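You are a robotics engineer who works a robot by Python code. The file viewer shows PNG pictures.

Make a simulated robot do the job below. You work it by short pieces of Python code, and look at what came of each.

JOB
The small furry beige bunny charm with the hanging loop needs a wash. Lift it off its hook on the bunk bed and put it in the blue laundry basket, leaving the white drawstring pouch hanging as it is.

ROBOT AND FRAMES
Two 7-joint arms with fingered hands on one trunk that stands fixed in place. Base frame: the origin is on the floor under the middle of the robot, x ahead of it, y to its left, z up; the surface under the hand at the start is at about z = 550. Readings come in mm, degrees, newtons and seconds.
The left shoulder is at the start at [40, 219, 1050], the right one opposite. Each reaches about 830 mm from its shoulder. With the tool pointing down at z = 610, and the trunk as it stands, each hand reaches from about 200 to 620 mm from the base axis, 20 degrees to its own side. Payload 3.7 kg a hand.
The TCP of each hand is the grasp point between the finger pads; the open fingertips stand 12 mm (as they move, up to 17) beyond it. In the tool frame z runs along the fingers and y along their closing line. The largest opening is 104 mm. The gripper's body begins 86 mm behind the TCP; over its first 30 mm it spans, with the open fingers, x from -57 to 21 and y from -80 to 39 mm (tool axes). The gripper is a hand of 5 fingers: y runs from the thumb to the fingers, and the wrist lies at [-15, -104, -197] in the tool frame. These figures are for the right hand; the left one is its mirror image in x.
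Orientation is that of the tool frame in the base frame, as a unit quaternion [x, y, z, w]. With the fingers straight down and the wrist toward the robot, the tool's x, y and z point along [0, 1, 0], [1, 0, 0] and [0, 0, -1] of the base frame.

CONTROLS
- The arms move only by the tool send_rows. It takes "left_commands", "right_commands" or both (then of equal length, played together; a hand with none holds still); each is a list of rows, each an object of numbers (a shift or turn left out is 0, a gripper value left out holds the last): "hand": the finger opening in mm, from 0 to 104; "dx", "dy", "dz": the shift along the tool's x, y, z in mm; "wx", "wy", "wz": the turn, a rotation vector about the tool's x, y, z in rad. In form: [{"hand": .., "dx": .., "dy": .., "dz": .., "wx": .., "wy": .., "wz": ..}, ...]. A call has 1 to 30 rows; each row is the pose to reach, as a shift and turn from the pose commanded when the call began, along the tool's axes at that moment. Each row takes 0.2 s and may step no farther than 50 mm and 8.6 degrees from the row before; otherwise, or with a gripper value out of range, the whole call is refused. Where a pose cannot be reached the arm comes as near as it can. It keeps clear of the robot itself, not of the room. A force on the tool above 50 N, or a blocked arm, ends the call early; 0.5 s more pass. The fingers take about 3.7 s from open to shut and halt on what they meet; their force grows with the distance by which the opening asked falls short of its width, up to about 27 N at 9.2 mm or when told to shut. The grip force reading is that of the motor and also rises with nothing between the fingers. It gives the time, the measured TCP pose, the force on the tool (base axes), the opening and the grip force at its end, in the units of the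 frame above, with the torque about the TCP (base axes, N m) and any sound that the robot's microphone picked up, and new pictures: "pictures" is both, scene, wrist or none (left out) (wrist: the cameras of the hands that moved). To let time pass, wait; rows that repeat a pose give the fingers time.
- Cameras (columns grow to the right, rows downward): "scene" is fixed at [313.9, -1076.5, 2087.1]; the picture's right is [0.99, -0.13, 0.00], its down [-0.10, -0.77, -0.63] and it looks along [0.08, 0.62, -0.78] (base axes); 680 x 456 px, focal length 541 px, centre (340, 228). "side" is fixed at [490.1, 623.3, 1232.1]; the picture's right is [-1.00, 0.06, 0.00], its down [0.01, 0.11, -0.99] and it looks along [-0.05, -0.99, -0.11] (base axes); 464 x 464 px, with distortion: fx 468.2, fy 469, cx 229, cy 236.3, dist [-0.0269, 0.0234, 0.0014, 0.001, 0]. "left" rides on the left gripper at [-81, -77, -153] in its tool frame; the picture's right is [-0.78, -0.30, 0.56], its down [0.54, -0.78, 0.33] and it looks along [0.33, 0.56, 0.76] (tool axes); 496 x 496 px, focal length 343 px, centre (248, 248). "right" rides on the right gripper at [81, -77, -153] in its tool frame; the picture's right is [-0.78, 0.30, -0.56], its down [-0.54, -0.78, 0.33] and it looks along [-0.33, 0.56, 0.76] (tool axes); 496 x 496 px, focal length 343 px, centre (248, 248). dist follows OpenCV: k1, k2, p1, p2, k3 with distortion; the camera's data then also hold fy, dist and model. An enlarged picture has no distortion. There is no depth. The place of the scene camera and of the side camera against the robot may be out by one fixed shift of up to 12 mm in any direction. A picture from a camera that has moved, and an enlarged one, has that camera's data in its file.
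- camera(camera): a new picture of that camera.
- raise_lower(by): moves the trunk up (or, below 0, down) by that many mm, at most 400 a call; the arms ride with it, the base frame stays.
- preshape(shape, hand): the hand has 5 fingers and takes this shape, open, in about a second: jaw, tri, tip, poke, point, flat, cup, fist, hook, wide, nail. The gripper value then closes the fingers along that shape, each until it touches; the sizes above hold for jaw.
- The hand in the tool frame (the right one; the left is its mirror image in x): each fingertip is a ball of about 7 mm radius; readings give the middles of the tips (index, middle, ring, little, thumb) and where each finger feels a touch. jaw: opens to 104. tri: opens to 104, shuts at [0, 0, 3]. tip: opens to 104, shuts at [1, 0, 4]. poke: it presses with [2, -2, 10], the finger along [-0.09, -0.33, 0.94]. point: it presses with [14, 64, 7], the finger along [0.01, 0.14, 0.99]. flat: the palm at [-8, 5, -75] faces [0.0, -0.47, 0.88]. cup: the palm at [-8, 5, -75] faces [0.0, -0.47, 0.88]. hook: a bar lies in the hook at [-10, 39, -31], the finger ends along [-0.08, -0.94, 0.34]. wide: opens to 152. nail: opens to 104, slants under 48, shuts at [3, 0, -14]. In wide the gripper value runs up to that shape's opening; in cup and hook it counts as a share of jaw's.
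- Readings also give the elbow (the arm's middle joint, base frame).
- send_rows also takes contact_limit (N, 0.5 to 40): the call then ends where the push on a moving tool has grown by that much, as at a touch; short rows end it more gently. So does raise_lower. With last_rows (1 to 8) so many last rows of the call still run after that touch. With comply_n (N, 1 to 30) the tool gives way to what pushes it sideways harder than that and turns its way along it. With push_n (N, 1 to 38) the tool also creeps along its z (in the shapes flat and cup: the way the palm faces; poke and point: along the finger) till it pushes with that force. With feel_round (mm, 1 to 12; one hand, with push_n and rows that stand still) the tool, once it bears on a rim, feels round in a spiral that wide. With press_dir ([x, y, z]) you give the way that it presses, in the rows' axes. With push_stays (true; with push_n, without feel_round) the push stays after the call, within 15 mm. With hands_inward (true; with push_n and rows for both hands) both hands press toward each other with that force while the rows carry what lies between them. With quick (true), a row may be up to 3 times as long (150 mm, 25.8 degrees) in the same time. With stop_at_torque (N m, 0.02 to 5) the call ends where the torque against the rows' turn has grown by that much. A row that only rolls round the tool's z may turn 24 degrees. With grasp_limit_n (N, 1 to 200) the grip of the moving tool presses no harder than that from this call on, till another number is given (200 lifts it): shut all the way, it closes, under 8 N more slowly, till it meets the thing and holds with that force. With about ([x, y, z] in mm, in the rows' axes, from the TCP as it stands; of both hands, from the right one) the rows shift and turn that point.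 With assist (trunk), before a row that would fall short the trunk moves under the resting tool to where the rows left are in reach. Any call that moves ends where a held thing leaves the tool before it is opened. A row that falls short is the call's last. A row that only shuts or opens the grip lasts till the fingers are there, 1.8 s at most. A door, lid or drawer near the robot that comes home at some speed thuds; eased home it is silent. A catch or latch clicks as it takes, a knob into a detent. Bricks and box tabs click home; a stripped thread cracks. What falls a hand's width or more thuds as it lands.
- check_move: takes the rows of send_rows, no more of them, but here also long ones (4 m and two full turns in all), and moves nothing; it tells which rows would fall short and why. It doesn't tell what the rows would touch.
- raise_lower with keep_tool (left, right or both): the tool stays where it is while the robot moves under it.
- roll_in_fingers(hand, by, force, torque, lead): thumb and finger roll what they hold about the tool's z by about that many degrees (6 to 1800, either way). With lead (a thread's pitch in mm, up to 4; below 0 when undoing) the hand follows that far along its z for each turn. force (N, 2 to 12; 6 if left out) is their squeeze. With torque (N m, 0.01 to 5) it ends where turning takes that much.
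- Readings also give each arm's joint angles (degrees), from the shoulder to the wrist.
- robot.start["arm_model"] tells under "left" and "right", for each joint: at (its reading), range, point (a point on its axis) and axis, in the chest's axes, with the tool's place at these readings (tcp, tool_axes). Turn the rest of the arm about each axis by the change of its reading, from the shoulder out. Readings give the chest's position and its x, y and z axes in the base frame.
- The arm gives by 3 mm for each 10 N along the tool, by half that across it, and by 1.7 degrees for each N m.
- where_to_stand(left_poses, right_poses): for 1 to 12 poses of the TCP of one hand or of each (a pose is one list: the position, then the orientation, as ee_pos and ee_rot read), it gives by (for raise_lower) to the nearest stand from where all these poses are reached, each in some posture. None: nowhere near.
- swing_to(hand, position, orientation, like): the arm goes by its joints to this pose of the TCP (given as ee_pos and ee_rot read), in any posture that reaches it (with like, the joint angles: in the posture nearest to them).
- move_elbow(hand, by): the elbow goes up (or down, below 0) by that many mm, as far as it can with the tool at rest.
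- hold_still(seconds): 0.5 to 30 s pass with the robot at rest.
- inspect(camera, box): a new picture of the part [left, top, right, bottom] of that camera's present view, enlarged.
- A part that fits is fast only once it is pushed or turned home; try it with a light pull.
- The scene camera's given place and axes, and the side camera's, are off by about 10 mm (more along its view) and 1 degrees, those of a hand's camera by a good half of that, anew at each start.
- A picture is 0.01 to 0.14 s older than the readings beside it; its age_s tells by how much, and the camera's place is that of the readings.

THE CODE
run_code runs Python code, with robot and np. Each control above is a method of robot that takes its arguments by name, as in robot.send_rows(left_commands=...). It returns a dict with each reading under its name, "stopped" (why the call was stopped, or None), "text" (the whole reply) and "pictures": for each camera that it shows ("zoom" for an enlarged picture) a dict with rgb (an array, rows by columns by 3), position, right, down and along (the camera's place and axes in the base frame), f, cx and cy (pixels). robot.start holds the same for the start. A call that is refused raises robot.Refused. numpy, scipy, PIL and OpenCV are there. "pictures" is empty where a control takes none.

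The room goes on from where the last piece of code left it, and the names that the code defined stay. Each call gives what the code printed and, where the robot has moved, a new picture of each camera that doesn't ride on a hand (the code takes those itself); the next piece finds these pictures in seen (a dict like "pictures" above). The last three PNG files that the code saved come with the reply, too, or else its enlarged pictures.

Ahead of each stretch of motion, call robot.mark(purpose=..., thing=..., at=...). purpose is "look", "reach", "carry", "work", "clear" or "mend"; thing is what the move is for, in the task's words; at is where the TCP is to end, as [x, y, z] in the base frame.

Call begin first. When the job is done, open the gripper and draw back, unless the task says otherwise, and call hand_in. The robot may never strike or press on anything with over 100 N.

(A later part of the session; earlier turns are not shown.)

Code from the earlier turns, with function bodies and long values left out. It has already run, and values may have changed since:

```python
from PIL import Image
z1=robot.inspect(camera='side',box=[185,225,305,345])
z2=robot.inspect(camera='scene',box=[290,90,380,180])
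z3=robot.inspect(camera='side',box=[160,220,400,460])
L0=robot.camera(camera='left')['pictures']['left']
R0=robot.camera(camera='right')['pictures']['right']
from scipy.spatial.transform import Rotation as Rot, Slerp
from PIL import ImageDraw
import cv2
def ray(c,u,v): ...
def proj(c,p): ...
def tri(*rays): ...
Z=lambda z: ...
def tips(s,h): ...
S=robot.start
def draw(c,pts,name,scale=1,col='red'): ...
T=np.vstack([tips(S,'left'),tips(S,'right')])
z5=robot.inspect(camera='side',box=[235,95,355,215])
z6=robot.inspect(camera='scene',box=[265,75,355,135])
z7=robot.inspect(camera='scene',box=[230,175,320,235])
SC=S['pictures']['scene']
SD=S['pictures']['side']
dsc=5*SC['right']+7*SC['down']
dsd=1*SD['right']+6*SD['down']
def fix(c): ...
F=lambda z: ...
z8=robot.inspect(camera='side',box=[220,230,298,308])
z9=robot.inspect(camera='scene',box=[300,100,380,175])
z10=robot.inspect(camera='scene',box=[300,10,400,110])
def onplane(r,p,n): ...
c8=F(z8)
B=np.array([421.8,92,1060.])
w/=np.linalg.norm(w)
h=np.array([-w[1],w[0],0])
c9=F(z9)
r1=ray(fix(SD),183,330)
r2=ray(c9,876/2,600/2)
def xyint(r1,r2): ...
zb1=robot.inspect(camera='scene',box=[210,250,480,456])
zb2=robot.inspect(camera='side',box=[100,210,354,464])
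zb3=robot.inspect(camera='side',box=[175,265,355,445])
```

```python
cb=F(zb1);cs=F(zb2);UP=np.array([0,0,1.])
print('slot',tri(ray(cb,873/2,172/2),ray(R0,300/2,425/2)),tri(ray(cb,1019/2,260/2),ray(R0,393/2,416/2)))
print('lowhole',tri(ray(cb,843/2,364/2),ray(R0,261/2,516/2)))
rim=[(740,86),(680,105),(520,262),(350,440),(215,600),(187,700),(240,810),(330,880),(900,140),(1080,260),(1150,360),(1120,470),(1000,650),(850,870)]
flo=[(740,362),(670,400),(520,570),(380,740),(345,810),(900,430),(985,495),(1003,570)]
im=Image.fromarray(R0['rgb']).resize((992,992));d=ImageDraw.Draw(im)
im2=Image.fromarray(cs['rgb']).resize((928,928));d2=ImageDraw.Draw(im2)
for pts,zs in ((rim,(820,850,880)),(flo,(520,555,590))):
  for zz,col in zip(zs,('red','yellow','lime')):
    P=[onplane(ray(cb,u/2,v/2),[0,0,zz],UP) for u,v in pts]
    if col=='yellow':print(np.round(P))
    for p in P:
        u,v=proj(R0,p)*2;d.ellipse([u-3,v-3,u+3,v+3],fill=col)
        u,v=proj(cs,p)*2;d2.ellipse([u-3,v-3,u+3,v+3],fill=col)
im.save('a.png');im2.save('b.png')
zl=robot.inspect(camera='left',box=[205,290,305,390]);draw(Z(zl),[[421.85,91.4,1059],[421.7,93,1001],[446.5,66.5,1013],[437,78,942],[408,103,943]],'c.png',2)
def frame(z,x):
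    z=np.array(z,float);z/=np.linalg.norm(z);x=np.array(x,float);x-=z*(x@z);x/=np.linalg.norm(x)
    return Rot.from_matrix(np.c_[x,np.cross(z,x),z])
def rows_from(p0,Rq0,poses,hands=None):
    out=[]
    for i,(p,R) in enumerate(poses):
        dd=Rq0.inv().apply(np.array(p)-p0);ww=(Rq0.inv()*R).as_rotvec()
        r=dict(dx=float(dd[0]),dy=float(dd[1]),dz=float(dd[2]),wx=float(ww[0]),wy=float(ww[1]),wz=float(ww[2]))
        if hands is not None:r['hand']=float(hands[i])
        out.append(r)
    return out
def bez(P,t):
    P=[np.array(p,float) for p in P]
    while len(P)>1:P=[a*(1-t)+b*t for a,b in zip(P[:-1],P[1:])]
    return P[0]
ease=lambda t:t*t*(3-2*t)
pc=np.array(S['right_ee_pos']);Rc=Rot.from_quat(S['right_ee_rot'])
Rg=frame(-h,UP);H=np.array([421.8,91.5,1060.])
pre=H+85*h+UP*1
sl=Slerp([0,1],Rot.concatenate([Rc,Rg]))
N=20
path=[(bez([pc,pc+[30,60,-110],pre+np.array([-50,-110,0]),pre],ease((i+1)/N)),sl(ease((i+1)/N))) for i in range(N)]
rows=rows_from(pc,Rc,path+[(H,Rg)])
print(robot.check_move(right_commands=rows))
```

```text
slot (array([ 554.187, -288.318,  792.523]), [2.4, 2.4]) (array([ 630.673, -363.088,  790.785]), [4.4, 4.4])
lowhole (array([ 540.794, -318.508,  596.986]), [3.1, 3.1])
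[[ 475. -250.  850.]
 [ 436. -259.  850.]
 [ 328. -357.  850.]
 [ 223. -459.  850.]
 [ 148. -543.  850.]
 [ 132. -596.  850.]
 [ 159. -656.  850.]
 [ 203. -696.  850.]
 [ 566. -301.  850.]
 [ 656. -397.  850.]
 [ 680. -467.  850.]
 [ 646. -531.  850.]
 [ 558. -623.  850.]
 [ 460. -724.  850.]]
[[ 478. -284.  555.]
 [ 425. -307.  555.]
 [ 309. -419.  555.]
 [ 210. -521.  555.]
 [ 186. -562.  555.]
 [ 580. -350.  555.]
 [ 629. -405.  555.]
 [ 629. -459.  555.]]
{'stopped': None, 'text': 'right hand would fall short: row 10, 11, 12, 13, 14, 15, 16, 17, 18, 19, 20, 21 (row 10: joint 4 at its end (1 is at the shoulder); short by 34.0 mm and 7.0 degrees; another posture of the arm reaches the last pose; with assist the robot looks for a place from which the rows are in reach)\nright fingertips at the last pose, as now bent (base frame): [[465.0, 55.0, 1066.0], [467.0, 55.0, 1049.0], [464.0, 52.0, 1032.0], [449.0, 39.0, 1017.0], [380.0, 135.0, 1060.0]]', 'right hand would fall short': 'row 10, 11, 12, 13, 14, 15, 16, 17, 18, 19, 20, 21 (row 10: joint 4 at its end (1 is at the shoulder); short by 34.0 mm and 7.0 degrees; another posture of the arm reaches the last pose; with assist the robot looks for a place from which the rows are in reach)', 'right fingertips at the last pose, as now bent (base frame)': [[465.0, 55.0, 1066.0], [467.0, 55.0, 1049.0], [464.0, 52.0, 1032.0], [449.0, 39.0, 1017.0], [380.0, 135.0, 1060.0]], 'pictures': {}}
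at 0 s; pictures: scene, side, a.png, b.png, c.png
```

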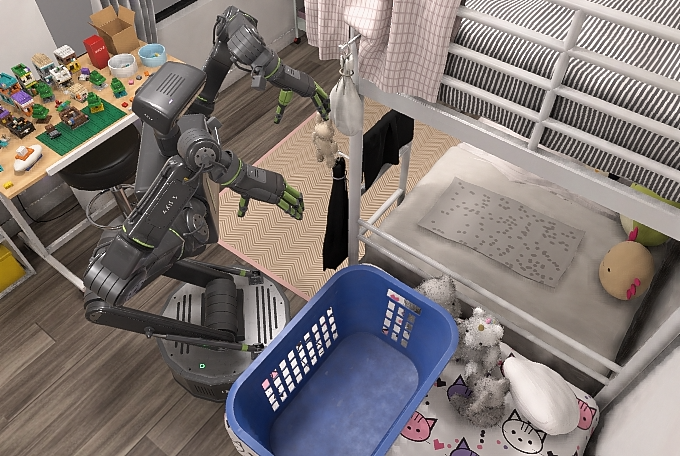

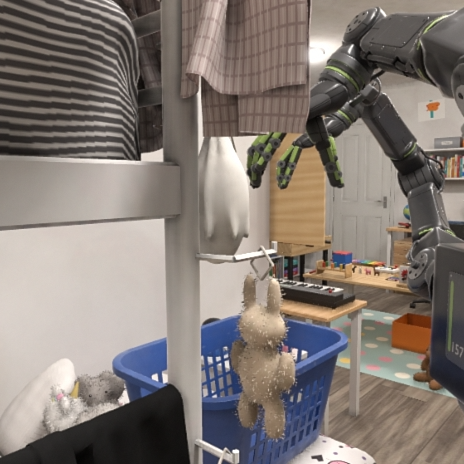

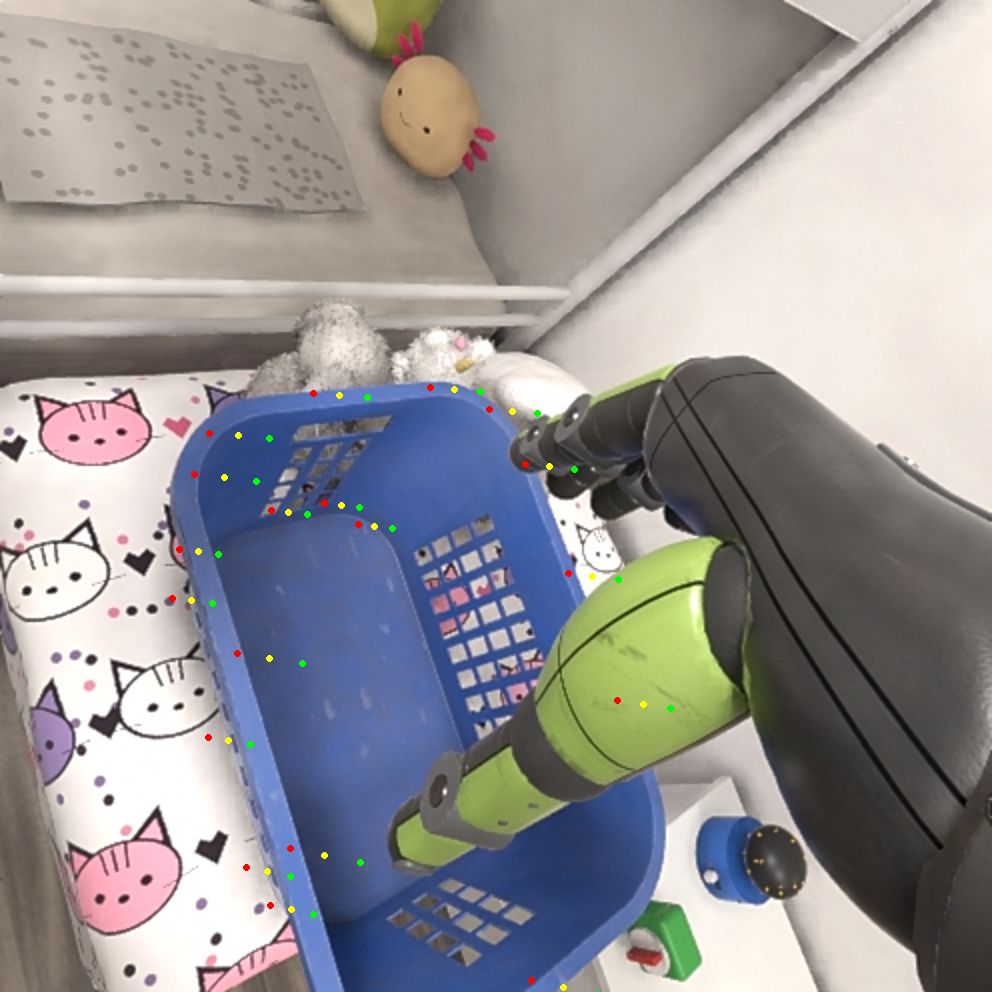

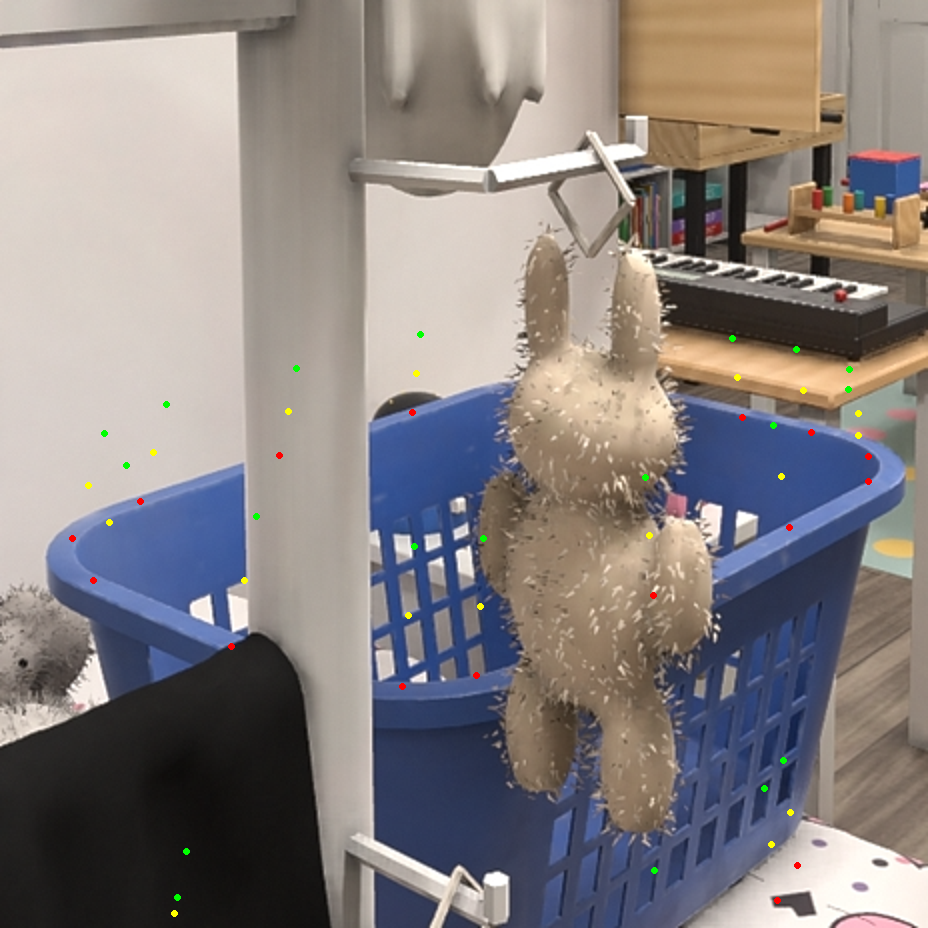

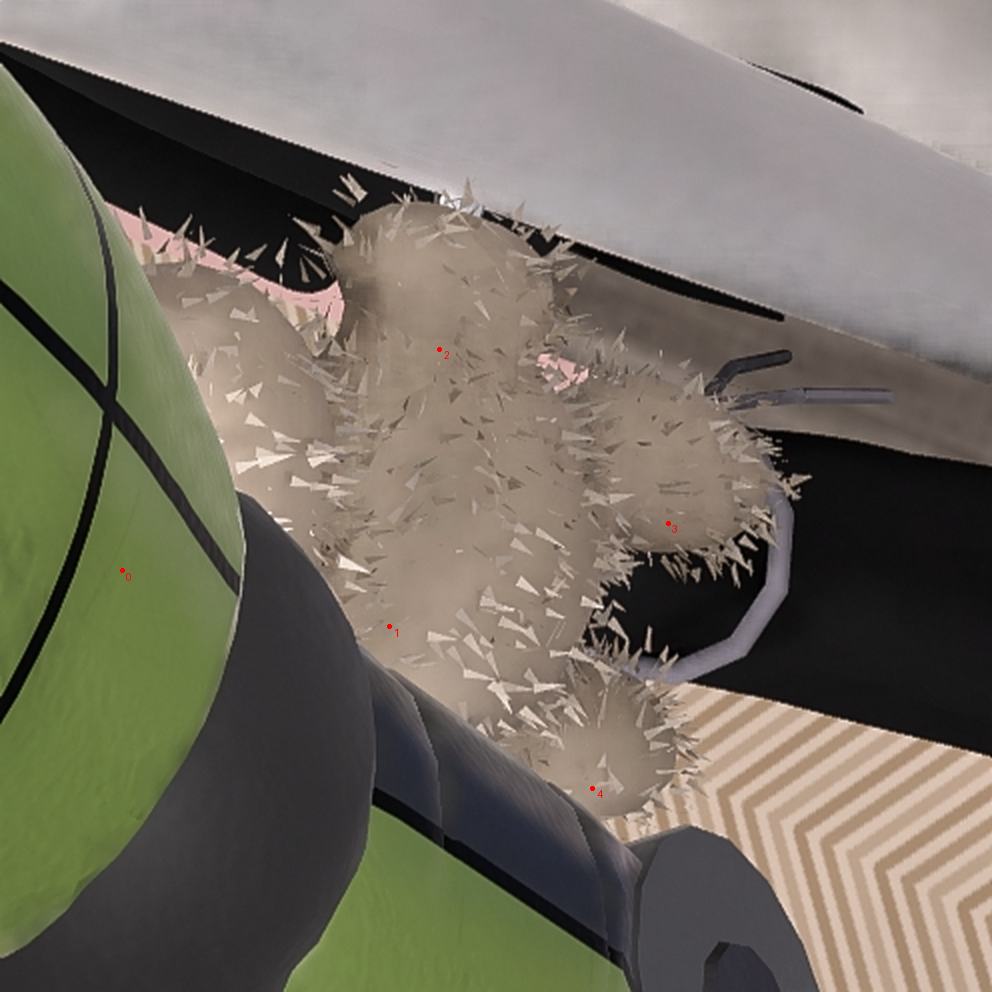

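```python
from scipy.interpolate import CubicSpline
def Rgrasp(az,pit):
    a,p=np.radians([az,pit]);return frame([np.cos(a)*np.cos(p),np.sin(a)*np.cos(p),-np.sin(p)],UP)
handS=np.array([[6,59,3,9],[-11,59,4,9],[-28,60,0,9],[-43,57,-19,9],[0,-60,2,9],[10,60,-40,13],[-11,62,-40,13],[-30,60,-42,13],[-47,50,-55,12],[8,38,-78,15],[-15,38,-80,15],[-42,25,-85,15],[0,-55,-35,14],[3,-45,-75,20],[-5,0,-110,28],[-35,0,-110,25],[-15,-45,-140,40],[-15,-104,-197,50],[81,-77,-153,30],[50,-85,-165,25]],float)
def spheres(p,R,left=False):
    P=handS[:,:3].copy()
    if left:P[:,0]*=-1
    return np.c_[p+R.apply(P),handS[:,3]]
LS=spheres(np.array(S['left_ee_pos']),Rot.from_quat(S['left_ee_rot']),True)
obst=dict(left=LS,pouch=np.array([[468,-16,z,45] for z in (1180,1210,1240)]),post=np.array([[514,86,z,22] for z in range(600,1500,15)]),
 rail=np.array([[514+.72*t,86-.69*t,1230,45] for t in range(0,900,30)]),
 hook=np.array([[*(B+h*t)[:2],1147,6] for t in range(-50,26,5)]),
 bunny=np.array([[422,92,1060,28],[422,92,1005,28],[396,117,1014,14],[446,66,1014,14],[408,103,945,16],[437,78,945,16]]))
def clear(p,R):
    A=spheres(p,R);o={}
    for k,O in obst.items():
        o[k]=int((np.linalg.norm(A[:,None,:3]-O[None,:,:3],axis=2)-A[:,None,3]-O[None,:,3]).min())
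    wr=p+R.apply([-15,-104,-197]);o['sh']=int(np.linalg.norm(wr-[40,-219,1050]));o['wr']=np.round(wr)
    return o
def smooth(keys,N,e=ease):
    P=np.array([k[0] for k in keys],float);Rs=Rot.concatenate([k[1] for k in keys])
    s=np.r_[0,np.cumsum([max(np.linalg.norm(P[i+1]-P[i]),np.degrees((Rs[i].inv()*Rs[i+1]).magnitude())*5) for i in range(len(P)-1)])];s/=s[-1]
    cp=CubicSpline(s,P,bc_type='natural');cr=CubicSpline(s,(Rs[0].inv()*Rs).as_rotvec(),bc_type='natural')
    return [(cp(e((i+1)/N)),Rs[0]*Rot.from_rotvec(cr(e((i+1)/N)))) for i in range(N)]
def steps(p0,Rq0,path):
    Q=[(p0,Rq0)]+path
    return max(np.linalg.norm(a[0]-b[0]) for a,b in zip(Q,Q[1:])),max(np.degrees((a[1].inv()*b[1]).magnitude()) for a,b in zip(Q,Q[1:]))
for az,pit in ((52,20),(48,25),(56,20),(60,25)):
    Rg=Rgrasp(az,pit)
    zh=np.array([np.cos(np.radians(az)),np.sin(np.radians(az)),0])
    pre=H-45*zh
    sl=Slerp([0,1],Rot.concatenate([Rc,Rg]))
    keys=[(pc,Rc),(np.array([370,-270,1090.]),sl(.4)),(np.array([425,-120,1015.]),sl(.8)),(np.array([400,-5,1030.]),sl(.97)),(pre,Rg)]
    path=smooth(keys,20)
    print(az,pit,steps(pc,Rc,path),robot.check_move(right_commands=rows_from(pc,Rc,path+[(H,Rg),(H+16*UP,Rg),(H+16*UP+45*h,Rg)]))['text'])
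    if az==52:
        for p,R in path+[(H,Rg)]:print(np.round(p),clear(p,R))
```

```text
52 20 (np.float64(43.111691449185045), np.float64(7.58095566322335)) right hand would fall short: row 11, 12, 13, 14, 15, 16, 17, 18, 19, 20, 21, 22, 23 (row 11: joint 4 at its end (1 is at the shoulder); short by 7.0 mm and 1.0 degrees; another posture of the arm reaches the last pose; with assist the robot looks for a place from which the rows are in reach)
right fingertips at the last pose, as now bent (base frame): [[439.0, 28.0, 1080.0], [437.0, 24.0, 1064.0], [431.0, 16.0, 1050.0], [415.0, -1.0, 1042.0], [345.0, 98.0, 1075.0]]
[ 266. -334. 1224.] {'left': 90, 'pouch': 282, 'post': 416, 'rail': 370, 'hook': 401, 'bunny': 423, 'sh': 411, 'wr': array([ 161., -351., 1420.])}
[ 273. -332. 1215.] {'left': 87, 'pouch': 279, 'post': 413, 'rail': 364, 'hook': 397, 'bunny': 417, 'sh': 403, 'wr': array([ 166., -352., 1410.])}
[ 283. -327. 1201.] {'left': 84, 'pouch': 273, 'post': 408, 'rail': 356, 'hook': 390, 'bunny': 408, 'sh': 392, 'wr': array([ 173., -354., 1393.])}
[ 298. -322. 1183.] {'left': 83, 'pouch': 267, 'post': 401, 'rail': 345, 'hook': 382, 'bunny': 397, 'sh': 376, 'wr': array([ 182., -356., 1371.])}
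[ 314. -313. 1161.] {'left': 85, 'pouch': 258, 'post': 392, 'rail': 333, 'hook': 373, 'bunny': 384, 'sh': 358, 'wr': array([ 193., -357., 1343.])}
[ 333. -302. 1136.] {'left': 91, 'pouch': 247, 'post': 378, 'rail': 320, 'hook': 359, 'bunny': 369, 'sh': 337, 'wr': array([ 205., -356., 1311.])}
[ 353. -287. 1111.] {'left': 101, 'pouch': 235, 'post': 361, 'rail': 306, 'hook': 341, 'bunny': 351, 'sh': 315, 'wr': array([ 217., -350., 1276.])}
[ 374. -265. 1085.] {'left': 113, 'pouch': 218, 'post': 338, 'rail': 290, 'hook': 319, 'bunny': 319, 'sh': 291, 'wr': array([ 229., -338., 1238.])}
[ 394. -237. 1061.] {'left': 126, 'pouch': 198, 'post': 310, 'rail': 273, 'hook': 293, 'bunny': 281, 'sh': 267, 'wr': array([ 239., -317., 1200.])}
[ 411. -203. 1041.] {'left': 117, 'pouch': 174, 'post': 276, 'rail': 257, 'hook': 265, 'bunny': 237, 'sh': 245, 'wr': array([ 246., -289., 1164.])}
[ 422. -165. 1025.] {'left': 98, 'pouch': 151, 'post': 234, 'rail': 243, 'hook': 234, 'bunny': 193, 'sh': 226, 'wr': array([ 248., -255., 1132.])}
[ 425. -126. 1016.] {'left': 79, 'pouch': 133, 'post': 197, 'rail': 230, 'hook': 203, 'bunny': 152, 'sh': 211, 'wr': array([ 243., -217., 1108.])}
[ 421.  -88. 1013.] {'left': 60, 'pouch': 124, 'post': 168, 'rail': 218, 'hook': 175, 'bunny': 117, 'sh': 201, 'wr': array([ 232., -179., 1092.])}
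[ 412.  -53. 1017.] {'left': 45, 'pouch': 110, 'post': 144, 'rail': 206, 'hook': 151, 'bunny': 86, 'sh': 198, 'wr': array([ 219., -142., 1085.])}
[ 404.  -21. 1024.] {'left': 35, 'pouch': 92, 'post': 119, 'rail': 191, 'hook': 130, 'bunny': 65, 'sh': 203, 'wr': array([ 208., -109., 1086.])}
[ 398.    5. 1034.] {'left': 32, 'pouch': 77, 'post': 99, 'rail': 175, 'hook': 114, 'bunny': 52, 'sh': 215, 'wr': array([ 201.,  -82., 1092.])}
[ 396.   27. 1044.] {'left': 33, 'pouch': 64, 'post': 83, 'rail': 159, 'hook': 102, 'bunny': 42, 'sh': 229, 'wr': array([ 198.,  -60., 1100.])}
[ 395.   43. 1053.] {'left': 38, 'pouch': 56, 'post': 72, 'rail': 147, 'hook': 92, 'bunny': 37, 'sh': 241, 'wr': array([ 196.,  -44., 1107.])}
[ 394.   53. 1058.] {'left': 42, 'pouch': 51, 'post': 65, 'rail': 139, 'hook': 87, 'bunny': 36, 'sh': 249, 'wr': array([ 195.,  -33., 1112.])}
[ 394.   56. 1060.] {'left': 44, 'pouch': 50, 'post': 63, 'rail': 136, 'hook': 85, 'bunny': 34, 'sh': 252, 'wr': array([ 195.,  -30., 1113.])}
[ 422.   92. 1060.] {'left': 69, 'pouch': 48, 'post': 19, 'rail': 113, 'hook': 59, 'bunny': 9, 'sh': 296, 'wr': array([ 223.,    6., 1113.])}
48 25 (np.float64(43.254304259158644), np.float64(7.377038295822835)) right hand would fall short: row 11, 12, 13, 14, 15, 16, 17, 18, 19, 20, 21, 22, 23 (row 11: joint 4 at its end (1 is at the shoulder); short by 8.0 mm and 1.0 degrees; another posture of the arm reaches the last pose; with assist the robot looks for a place from which the rows are in reach)
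right fingertips at the last pose, as now bent (base frame): [[437.0, 25.0, 1080.0], [433.0, 20.0, 1064.0], [426.0, 12.0, 1050.0], [409.0, -4.0, 1045.0], [348.0, 101.0, 1075.0]]
56 20 (np.float64(42.98978302361582), np.float64(7.403378267563631)) right hand would fall short: row 12, 13, 14, 15, 16, 17, 18, 19, 20, 21, 22, 23 (row 12: joint 4 at its end (1 is at the shoulder); short by 28.0 mm and 5.0 degrees; another posture of the arm reaches the last pose; with assist the robot looks for a place from which the rows are in reach)
right fingertips at the last pose, as now bent (base frame): [[441.0, 32.0, 1080.0], [439.0, 27.0, 1064.0], [434.0, 19.0, 1050.0], [419.0, 1.0, 1042.0], [342.0, 95.0, 1075.0]]
60 25 (np.float64(42.890898383126164), np.float64(6.811068287683433)) right hand would fall short: row 13, 14, 15, 16, 17, 18, 19, 20, 21, 22, 23 (row 13: joint 4 at its end (1 is at the shoulder); short by 29.0 mm and 4.0 degrees; another posture of the arm reaches the last pose; with assist the robot looks for a place from which the rows are in reach)
right fingertips at the last pose, as now bent (base frame): [[443.0, 36.0, 1080.0], [441.0, 30.0, 1064.0], [435.0, 20.0, 1050.0], [422.0, 1.0, 1045.0], [340.0, 91.0, 1075.0]]
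at 0 s; pictures: scene, side
```

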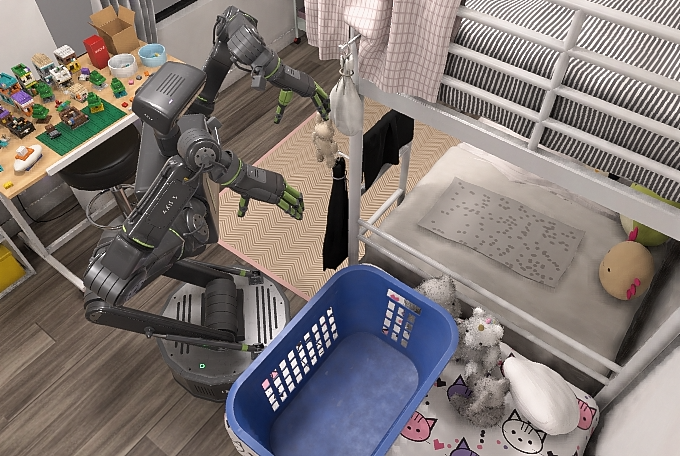

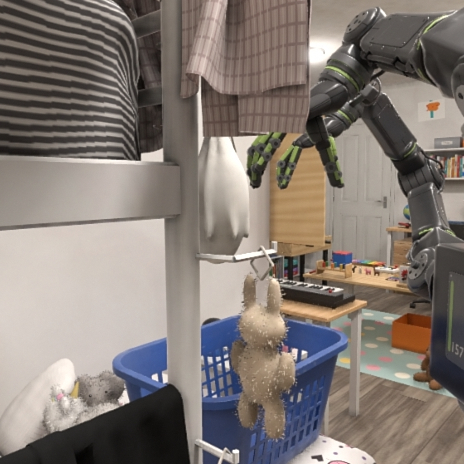

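```python
from scipy.optimize import least_squares
AM=S['arm_model']['right'];CH=np.array(S['chest position']);CA=np.array(S['chest axes']).T
def fk(q):
    R=np.eye(3);t=np.zeros(3);pts=[]
    for i in range(7):
        p=np.array(AM['point'][i]);a=np.array(AM['axis'][i]);a=a/np.linalg.norm(a)
        pts.append(R@p+t)
        Ri=Rot.from_rotvec(a*np.radians(q[i]-AM['at'][i])).as_matrix()
        t=t+R@(p-Ri@p);R=R@Ri
    return CH+CA@(R@np.array(AM['tcp'])+t),Rot.from_matrix(CA@R@np.array(AM['tool_axes']).T),CH+np.array(pts)@CA.T
lo,hi=np.array(AM['range']).T
def ik(p,R,q0):
    def f(q):
        a,b,_=fk(q);return np.r_[a-p,300*(b.inv()*R).as_rotvec(),0.03*(q-q0)]
    r=least_squares(f,np.clip(q0,lo+.1,hi-.1),bounds=(lo,hi));return r.x,np.linalg.norm(r.fun[:6])
WR=np.array([-15,-104,-197.])
def bywrist(wp,R):return (np.array(wp,float)-R.apply(WR),R)
for az,pit in ((52,20),(48,25),(56,20)):
    Rg=Rgrasp(az,pit)
    zh=np.array([np.cos(np.radians(az)),np.sin(np.radians(az)),0])
    pre=H-45*zh
    keys=[(pc,Rc),bywrist([250,-335,1250],Rgrasp(70,58)),bywrist([292,-210,1110],Rgrasp(68,28)),bywrist([252,-90,1085],Rgrasp(59,20)),(pre,Rg)]
    path=smooth(keys,22)
    print(az,pit,steps(pc,Rc,path),robot.check_move(right_commands=rows_from(pc,Rc,path+[(H,Rg),(H+16*UP,Rg),(H+16*UP+45*h,Rg)]))['text'])
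    if az==52:
        q=np.array(AM['at'])
        for p,R in path+[(H,Rg)]:
            q,e=ik(p,R,q)
            print(np.round(p),clear(p,R),np.round(q),round(e,1),np.round(fk(q)[2][3]))
```

```text
52 20 (np.float64(39.8956707785249), np.float64(6.20370327609909)) right hand would fall short: row 17, 18, 19, 20, 21, 22, 23, 24, 25 (row 17: joint 1, 7 at its end (1 is at the shoulder); short by 19.0 mm and 3.0 degrees; another posture of the arm reaches the last pose; with assist the robot looks for a place from which the rows are in reach)
right fingertips at the last pose, as now bent (base frame): [[439.0, 28.0, 1080.0], [437.0, 24.0, 1064.0], [431.0, 16.0, 1050.0], [415.0, -1.0, 1042.0], [345.0, 98.0, 1075.0]]
[ 266. -334. 1225.] {'left': 90, 'pouch': 283, 'post': 417, 'rail': 370, 'hook': 402, 'bunny': 423, 'sh': 411, 'wr': array([ 161., -350., 1421.])} [ 27. 127.  28. 103. 128. -94.  28.] 0.0 [ -32. -468. 1234.]
[ 272. -332. 1217.] {'left': 86, 'pouch': 279, 'post': 413, 'rail': 365, 'hook': 398, 'bunny': 419, 'sh': 405, 'wr': array([ 166., -351., 1413.])} [ 27. 126.  27. 104. 128. -92.  30.] 0.0 [ -31. -470. 1231.]
[ 283. -328. 1205.] {'left': 80, 'pouch': 275, 'post': 405, 'rail': 357, 'hook': 392, 'bunny': 411, 'sh': 396, 'wr': array([ 174., -351., 1399.])} [ 27. 125.  25. 107. 127. -90.  34.] 0.0 [ -28. -475. 1225.]
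[ 296. -322. 1189.] {'left': 76, 'pouch': 270, 'post': 395, 'rail': 347, 'hook': 386, 'bunny': 401, 'sh': 384, 'wr': array([ 185., -352., 1380.])} [ 27. 123.  23. 110. 125. -86.  39.] 0.0 [ -24. -480. 1219.]
[ 313. -315. 1171.] {'left': 75, 'pouch': 263, 'post': 384, 'rail': 336, 'hook': 376, 'bunny': 390, 'sh': 369, 'wr': array([ 197., -351., 1358.])} [ 27. 121.  21. 113. 123. -81.  45.] 0.0 [ -19. -486. 1211.]
[ 332. -305. 1150.] {'left': 78, 'pouch': 250, 'post': 372, 'rail': 323, 'hook': 361, 'bunny': 378, 'sh': 354, 'wr': array([ 210., -350., 1332.])} [ 26. 119.  19. 117. 120. -76.  52.] 0.0 [ -12. -492. 1203.]
[ 351. -293. 1128.] {'left': 86, 'pouch': 233, 'post': 360, 'rail': 310, 'hook': 345, 'bunny': 357, 'sh': 338, 'wr': array([ 225., -347., 1303.])} [ 24. 118.  16. 120. 117. -70.  60.] 0.0 [  -4. -497. 1197.]
[ 372. -277. 1106.] {'left': 97, 'pouch': 216, 'post': 347, 'rail': 295, 'hook': 329, 'bunny': 330, 'sh': 323, 'wr': array([ 239., -341., 1274.])} [ 21. 116.  14. 124. 113. -62.  68.] 0.0 [   6. -501. 1193.]
[ 392. -255. 1087.] {'left': 109, 'pouch': 200, 'post': 330, 'rail': 278, 'hook': 306, 'bunny': 300, 'sh': 309, 'wr': array([ 253., -333., 1244.])} [ 17. 116.  13. 127. 108. -54.  76.] 0.0 [  18. -502. 1193.]
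[ 411. -229. 1070.] {'left': 121, 'pouch': 184, 'post': 301, 'rail': 258, 'hook': 279, 'bunny': 268, 'sh': 297, 'wr': array([ 266., -320., 1214.])} [ 10. 117.  14. 130. 102. -44.  86.] 0.0 [  34. -499. 1199.]
[ 427. -197. 1057.] {'left': 132, 'pouch': 166, 'post': 266, 'rail': 237, 'hook': 251, 'bunny': 232, 'sh': 286, 'wr': array([ 278., -303., 1185.])} [  1. 119.  17. 132.  92. -34.  99.] 0.0 [  56. -493. 1209.]
[ 441. -162. 1046.] {'left': 118, 'pouch': 146, 'post': 228, 'rail': 216, 'hook': 222, 'bunny': 193, 'sh': 276, 'wr': array([ 288., -279., 1158.])} [-11. 119.  25. 134.  73. -30. 120.] 0.0 [  90. -491. 1206.]
[ 450. -124. 1038.] {'left': 100, 'pouch': 123, 'post': 190, 'rail': 198, 'hook': 192, 'bunny': 153, 'sh': 267, 'wr': array([ 293., -250., 1133.])} [-27. 120.  38. 136.  52. -32. 142.] 0.0 [ 131. -487. 1194.]
[ 456.  -85. 1031.] {'left': 80, 'pouch': 101, 'post': 154, 'rail': 182, 'hook': 163, 'bunny': 112, 'sh': 259, 'wr': array([ 292., -214., 1112.])} [-40. 124.  49. 138.  36. -40. 161.] 0.0 [ 174. -472. 1188.]
[ 457.  -47. 1027.] {'left': 60, 'pouch': 82, 'post': 121, 'rail': 171, 'hook': 139, 'bunny': 75, 'sh': 254, 'wr': array([ 286., -174., 1095.])} [-51. 131.  59. 139.  27. -51. 172.] 0.0 [ 219. -447. 1179.]
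[ 453.  -14. 1026.] {'left': 45, 'pouch': 74, 'post': 91, 'rail': 163, 'hook': 120, 'bunny': 45, 'sh': 251, 'wr': array([ 275., -135., 1085.])} [-66. 136.  74. 139.  26. -66. 172.] 1.0 [ 265. -423. 1144.]
[ 444.   12. 1029.] {'left': 35, 'pouch': 69, 'post': 69, 'rail': 156, 'hook': 105, 'bunny': 24, 'sh': 250, 'wr': array([ 259., -101., 1084.])} [-66. 142.  79. 138.  31. -73. 172.] 19.4 [ 283. -396. 1154.]
[ 430.   30. 1037.] {'left': 30, 'pouch': 62, 'post': 58, 'rail': 151, 'hook': 93, 'bunny': 18, 'sh': 249, 'wr': array([ 240.,  -75., 1089.])} [-66. 147.  84. 138.  36. -79. 172.] 30.2 [ 294. -375. 1161.]
[ 416.   42. 1046.] {'left': 31, 'pouch': 55, 'post': 56, 'rail': 145, 'hook': 87, 'bunny': 20, 'sh': 249, 'wr': array([ 222.,  -55., 1098.])} [-66. 147.  87. 139.  38. -82. 172.] 40.4 [ 294. -374. 1162.]
[ 404.   50. 1053.] {'left': 36, 'pouch': 51, 'post': 59, 'rail': 140, 'hook': 85, 'bunny': 28, 'sh': 250, 'wr': array([ 208.,  -41., 1106.])} [-66. 147.  89. 141.  40. -84. 172.] 50.0 [ 294. -374. 1163.]
[ 397.   54. 1058.] {'left': 42, 'pouch': 50, 'post': 61, 'rail': 137, 'hook': 85, 'bunny': 34, 'sh': 251, 'wr': array([ 198.,  -33., 1111.])} [-66. 147.  91. 141.  41. -86. 172.] 56.6 [ 293. -374. 1163.]
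[ 394.   56. 1060.] {'left': 44, 'pouch': 50, 'post': 63, 'rail': 136, 'hook': 85, 'bunny': 34, 'sh': 252, 'wr': array([ 195.,  -30., 1113.])} [-66. 147.  92. 142.  42. -86. 172.] 59.0 [ 293. -374. 1163.]
[ 422.   92. 1060.] {'left': 69, 'pouch': 48, 'post': 19, 'rail': 113, 'hook': 59, 'bunny': 9, 'sh': 296, 'wr': array([ 223.,    6., 1113.])} [-66. 147.  88. 137.  38. -78. 172.] 79.8 [ 294. -374. 1162.]
48 25 (np.float64(40.11793817146373), np.float64(6.156271698171457)) right hand would fall short: row 17, 18, 19, 20, 21, 22, 23, 24, 25 (row 17: joint 1, 7 at its end (1 is at the shoulder); short by 27.0 mm and 4.0 degrees; another posture of the arm reaches the last pose; with assist the robot looks for a place from which the rows are in reach)
right fingertips at the last pose, as now bent (base frame): [[437.0, 25.0, 1080.0], [433.0, 20.0, 1064.0], [426.0, 12.0, 1050.0], [409.0, -4.0, 1045.0], [348.0, 101.0, 1075.0]]
56 20 (np.float64(39.66909873684989), np.float64(6.172252798846469)) right hand would fall short: row 17, 18, 19, 20, 21, 22, 23, 24, 25 (row 17: joint 1, 7 at its end (1 is at the shoulder); short by 19.0 mm and 3.0 degrees; another posture of the arm reaches the last pose; with assist the robot looks for a place from which the rows are in reach)
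right fingertips at the last pose, as now bent (base frame): [[441.0, 32.0, 1080.0], [439.0, 27.0, 1064.0], [434.0, 19.0, 1050.0], [419.0, 1.0, 1042.0], [342.0, 95.0, 1075.0]]
at 0 s; pictures: scene, side
```

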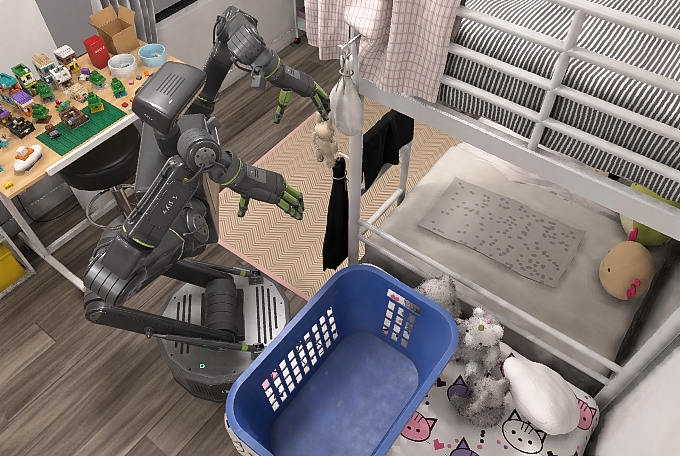

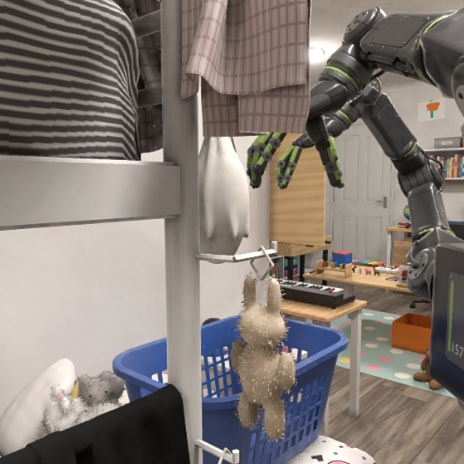

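```python
import time
rng=np.random.default_rng(0)
def sols(p,R,n=30):
    out=[]
    for i in range(n):
        q,e=ik(p,R,rng.uniform(lo,hi))
        if e<1:out.append(q)
    return sorted(out,key=lambda q:(q[5]>0,q[1]))
Rg=Rgrasp(52,20);zh=np.array([np.cos(np.radians(52)),np.sin(np.radians(52)),0]);pre=H-45*zh
t=time.time()
for n,(p,R) in dict(pre=(pre,Rg),basket=(np.array([450,-440,590.]),Rc)).items():
    print(n)
    for q in sols(p,R,40):print(np.round(q),np.round(fk(q)[2][3]))
print(time.time()-t)
```

```text
pre
[  36.  -23.  -44.  139.  -32. -111.   87.] [218. -82. 825.]
[  36.  -23.  -44.  139.  -32. -111.   87.] [218. -82. 826.]
[  41.  -18.  -46.  139.  -27. -115.   95.] [ 247. -108.  836.]
[  92.   13.  -75.  139.   27. -115.  166.] [ 353. -272. 1067.]
[  92.   13.  -75.  139.   27. -115.  166.] [ 353. -272. 1067.]
[  92.   13.  -75.  139.   26. -115.  166.] [ 353. -272. 1066.]
[  92.   13.  -75.  139.   26. -115.  166.] [ 353. -272. 1066.]
[  92.   13.  -75.  139.   26. -115.  166.] [ 353. -272. 1066.]
[  98.   15.  -80.  139.   31. -112.  172.] [ 348. -279. 1099.]
[  98.   15.  -80.  139.   31. -112.  172.] [ 348. -279. 1099.]
[  98.   15.  -80.  139.   31. -112.  172.] [ 348. -279. 1099.]
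[  98.   15.  -80.  139.   31. -112.  172.] [ 348. -279. 1099.]
[ 36. -23. -44. 139. 148. 111. -93.] [219. -82. 826.]
[ 36. -23. -44. 139. 148. 111. -93.] [219. -82. 826.]
[ 41. -18. -46. 139. 153. 115. -85.] [ 247. -108.  835.]
[ 41. -18. -46. 139. 153. 115. -85.] [ 247. -108.  836.]
[  92.   13.  -75.  139. -153.  115.  -14.] [ 353. -272. 1067.]
[  92.   13.  -75.  139. -153.  115.  -14.] [ 353. -272. 1067.]
[  92.   13.  -75.  139. -153.  115.  -14.] [ 353. -272. 1066.]
[  92.   13.  -75.  139. -154.  115.  -14.] [ 353. -272. 1066.]
[ 131.   14. -104.  139. -134.   90.   19.] [ 279. -274. 1253.]
[  94.   14.  -77.  139. -152.  114.  -12.] [ 352. -275. 1077.]
[ 110.   16.  -88.  139. -143.  105.    2.] [ 333. -285. 1155.]
basket
[  79.   -1.  129.   88.  -35.  -63. -120.] [ 349. -230.  975.]
[ 15.   3.  44.  88.  18. -75. -46.] [ 139. -250.  750.]
[ 15.   4.  44.  88.  18. -75. -46.] [ 137. -252.  749.]
[  1.  29.  14.  88.  38. -60. -16.] [  62. -378.  776.]
[  0.  30.  14.  88.  38. -59. -15.] [  62. -379.  777.]
[ -1.  36.   8.  88.  41. -55.  -9.] [  56. -406.  794.]
[ -1.  46.  -3.  88.  45. -48.   1.] [  55. -444.  827.]
[  1.  55. -15.  88.  48. -41.  11.] [  62. -474.  863.]
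[  90.   64. -147.   88.   -6.  -14.  118.] [ 191. -498. 1033.]
[  90.   64. -147.   88.   -6.  -14.  118.] [ 191. -498. 1033.]
[ 12.  66. -39.  88.  48. -31.  26.] [  85. -502.  915.]
[  76.   69. -126.   88.   19.  -15.   83.] [ 161. -510. 1009.]
[  75.   70. -124.   88.   21.  -15.   81.] [ 159. -510. 1007.]
[  70.   71. -117.   88.   26.  -16.   73.] [ 151. -512. 1000.]
[ 31.  71. -66.  88.  44. -24.  40.] [ 109. -513.  951.]
[  67.   71. -113.   88.   29.  -16.   69.] [ 147. -513.  996.]
[  64.   72. -109.   88.   31.  -17.   66.] [ 144. -513.  993.]
[  64.   72. -109.   88.   31.  -17.   66.] [ 144. -513.  992.]
[ 54. -11.  96.  88. 164.  76.  88.] [ 293. -177.  863.]
[ 54. -11.  96.  88. 164.  76.  88.] [ 293. -177.  863.]
[ 58. -11. 102.  88. 161.  74.  84.] [ 306. -180.  880.]
[ 60. -10. 104.  88. 160.  74.  82.] [ 310. -182.  887.]
[  17.    2.   47.   88. -164.   76.  131.] [ 147. -242.  752.]
[ 83.   3. 136.  88. 142.  59.  54.] [ 352. -250.  997.]
[ 90.  12. 147.  88. 137.  52.  44.] [ 349. -293. 1032.]
[   5.   18.   26.   88. -149.   67.  153.] [  84. -326.  755.]
[  13.   66.  -40.   88. -132.   30. -154.] [  86. -503.  916.]
[  14.   67.  -43.   88. -132.   29. -152.] [  89. -505.  921.]
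[  79.   69. -130.   88. -164.   14.  -92.] [ 166. -508. 1013.]
[  79.   69. -130.   88. -164.   14.  -92.] [ 166. -508. 1013.]
[  62.   72. -107.   88. -148.   17. -116.] [ 142. -514.  990.]
[  58.   72. -102.   88. -145.   18. -119.] [ 138. -514.  986.]
[  40.   72.  -78.   88. -138.   22. -134.] [ 119. -514.  964.]
3.324205160140991
at 0 s; pictures: none, as the robot has not moved
```

```python
def ikm(p,R,q0):
    mid=(lo+hi)/2;hr=(hi-lo)/2
    def f(q):
        a,b,_=fk(q);return np.r_[a-p,300*(b.inv()*R).as_rotvec(),4*((q-mid)/hr)**5]
    r=least_squares(f,np.clip(q0,lo+.1,hi-.1),bounds=(lo,hi),max_nfev=60);return r.x,np.linalg.norm(r.fun[:6])
def best(p,R,n=8):
    out={}
    for i in range(n):
        q,e=ikm(p,R,rng.uniform(lo,hi))
        if e<1.5:
            m=np.delete(np.minimum(q-lo,hi-q),3).min()
            k=q[5]>0
            if k not in out or m>out[k][0]:out[k]=(m,q)
    return out
for flip,azs,pits in ((0,(55,65,75,90,110),(-20,0,25)),(1,(35,46),(-20,0,25))):
  for az in azs:
    for pit in pits:
        R=Rgrasp(az,pit)*Rot.from_rotvec([0,0,np.pi*flip])
        c=clear(H,R)
        o=best(H+45*h+16*UP,R)
        print(flip,az,pit,{k:c[k] for k in ('left','pouch','post','hook')},[(int(m),np.round(q).astype(int).tolist(),np.round(fk(q)[2][3]).astype(int).tolist()) for m,q in o.values()])
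```

```text
0 55 -20 {'left': 117, 'pouch': 74, 'post': 12, 'hook': 84} [(20, [19, -2, -54, 138, -45, -61, 134], [154, -191, 755]), (28, [30, 5, -61, 138, 134, 72, -35], [210, -231, 782])]
0 55 0 {'left': 71, 'pouch': 60, 'post': 17, 'hook': 80} [(20, [138, 4, -120, 143, 26, -95, -130], [259, -226, 1280]), (12, [32, -8, -51, 143, 152, 91, -68], [217, -159, 793])]
0 55 25 {'left': 68, 'pouch': 40, 'post': 16, 'hook': 52} [(11, [150, 13, -113, 137, 56, -69, -160], [202, -269, 1319]), (31, [135, 17, -101, 137, -127, 83, 10], [262, -293, 1265])]
0 65 -20 {'left': 108, 'pouch': 74, 'post': 4, 'hook': 82} [(23, [17, 0, -46, 140, -26, -53, 127], [147, -207, 751])]
0 65 0 {'left': 57, 'pouch': 61, 'post': 9, 'hook': 79} []
0 65 25 {'left': 49, 'pouch': 34, 'post': 8, 'hook': 51} [(15, [90, 21, -66, 139, 37, -100, 151], [343, -316, 1061])]
0 75 -20 {'left': 106, 'pouch': 76, 'post': 0, 'hook': 80} [(29, [103, 27, -116, 140, -29, -83, -143], [326, -347, 1106]), (0, [2, -21, -26, 140, -164, 50, -103], [70, -98, 758])]
0 75 0 {'left': 51, 'pouch': 57, 'post': 3, 'hook': 77} [(31, [37, 8, -38, 144, 9, -76, 116], [243, -253, 808])]
0 75 25 {'left': 35, 'pouch': 30, 'post': 3, 'hook': 50} [(27, [111, 34, -86, 138, -136, 69, -21], [295, -381, 1149])]
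0 90 -20 {'left': 116, 'pouch': 82, 'post': 2, 'hook': 75} [(36, [97, 39, -110, 135, -41, -54, -135], [298, -404, 1073]), (21, [16, -2, -23, 135, -143, 47, -92], [144, -202, 751])]
0 90 0 {'left': 61, 'pouch': 56, 'post': 1, 'hook': 75} [(38, [37, 15, -29, 138, 36, -62, 106], [241, -292, 815]), (20, [35, 11, -26, 138, -144, 66, -79], [234, -269, 804])]
0 90 25 {'left': 31, 'pouch': 17, 'post': 1, 'hook': 51} [(42, [73, 30, -48, 133, 52, -72, 117], [313, -366, 980]), (7, [-50, 140, 70, 133, -138, 33, -20], [240, -409, 1208])]
0 110 -20 {'left': 109, 'pouch': 63, 'post': -12, 'hook': 69} [(65, [72, 45, -81, 123, -78, -14, -103], [270, -427, 981]), (61, [71, 44, -80, 123, 103, 13, 76], [269, -426, 976])]
0 110 0 {'left': 50, 'pouch': 24, 'post': -11, 'hook': 69} [(62, [65, 42, -58, 123, -102, 22, -87], [267, -420, 955]), (64, [64, 42, -57, 123, 78, -23, 93], [267, -417, 950])]
0 110 25 {'left': 2, 'pouch': 6, 'post': -11, 'hook': 54} [(65, [88, 42, -67, 121, 86, -40, 88], [287, -419, 1048])]
1 35 -20 {'left': 158, 'pouch': 79, 'post': 39, 'hook': 66} [(60, [53, 38, -57, 136, 24, -15, -56], [254, -400, 901]), (37, [102, 43, -110, 135, 119, 35, -133], [282, -420, 1096])]
1 35 0 {'left': 105, 'pouch': 75, 'post': 39, 'hook': 56} [(67, [83, 44, -73, 136, 36, -23, -32], [280, -426, 1027]), (5, [-49, 141, 56, 137, 135, 28, -114], [243, -403, 1211])]
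1 35 25 {'left': 34, 'pouch': 43, 'post': 39, 'hook': 26} [(39, [112, 42, -88, 127, -91, 26, 132], [271, -415, 1146]), (58, [85, 35, -57, 127, 81, -50, -51], [310, -387, 1039])]
1 46 -20 {'left': 155, 'pouch': 82, 'post': 28, 'hook': 63} [(55, [86, 47, -91, 128, -105, -18, 88], [271, -437, 1033]), (3, [-60, 143, 49, 128, 92, 47, -98], [274, -397, 1171])]
1 46 0 {'left': 113, 'pouch': 69, 'post': 28, 'hook': 52} [(62, [64, 39, -51, 129, -92, 29, 89], [276, -407, 949])]
1 46 25 {'left': 33, 'pouch': 23, 'post': 28, 'hook': 23} [(52, [74, 29, -44, 120, 95, -59, -73], [317, -361, 985]), (64, [102, 42, -78, 120, -64, 32, 97], [283, -416, 1105])]
at 0 s; pictures: none, as the robot has not moved
```

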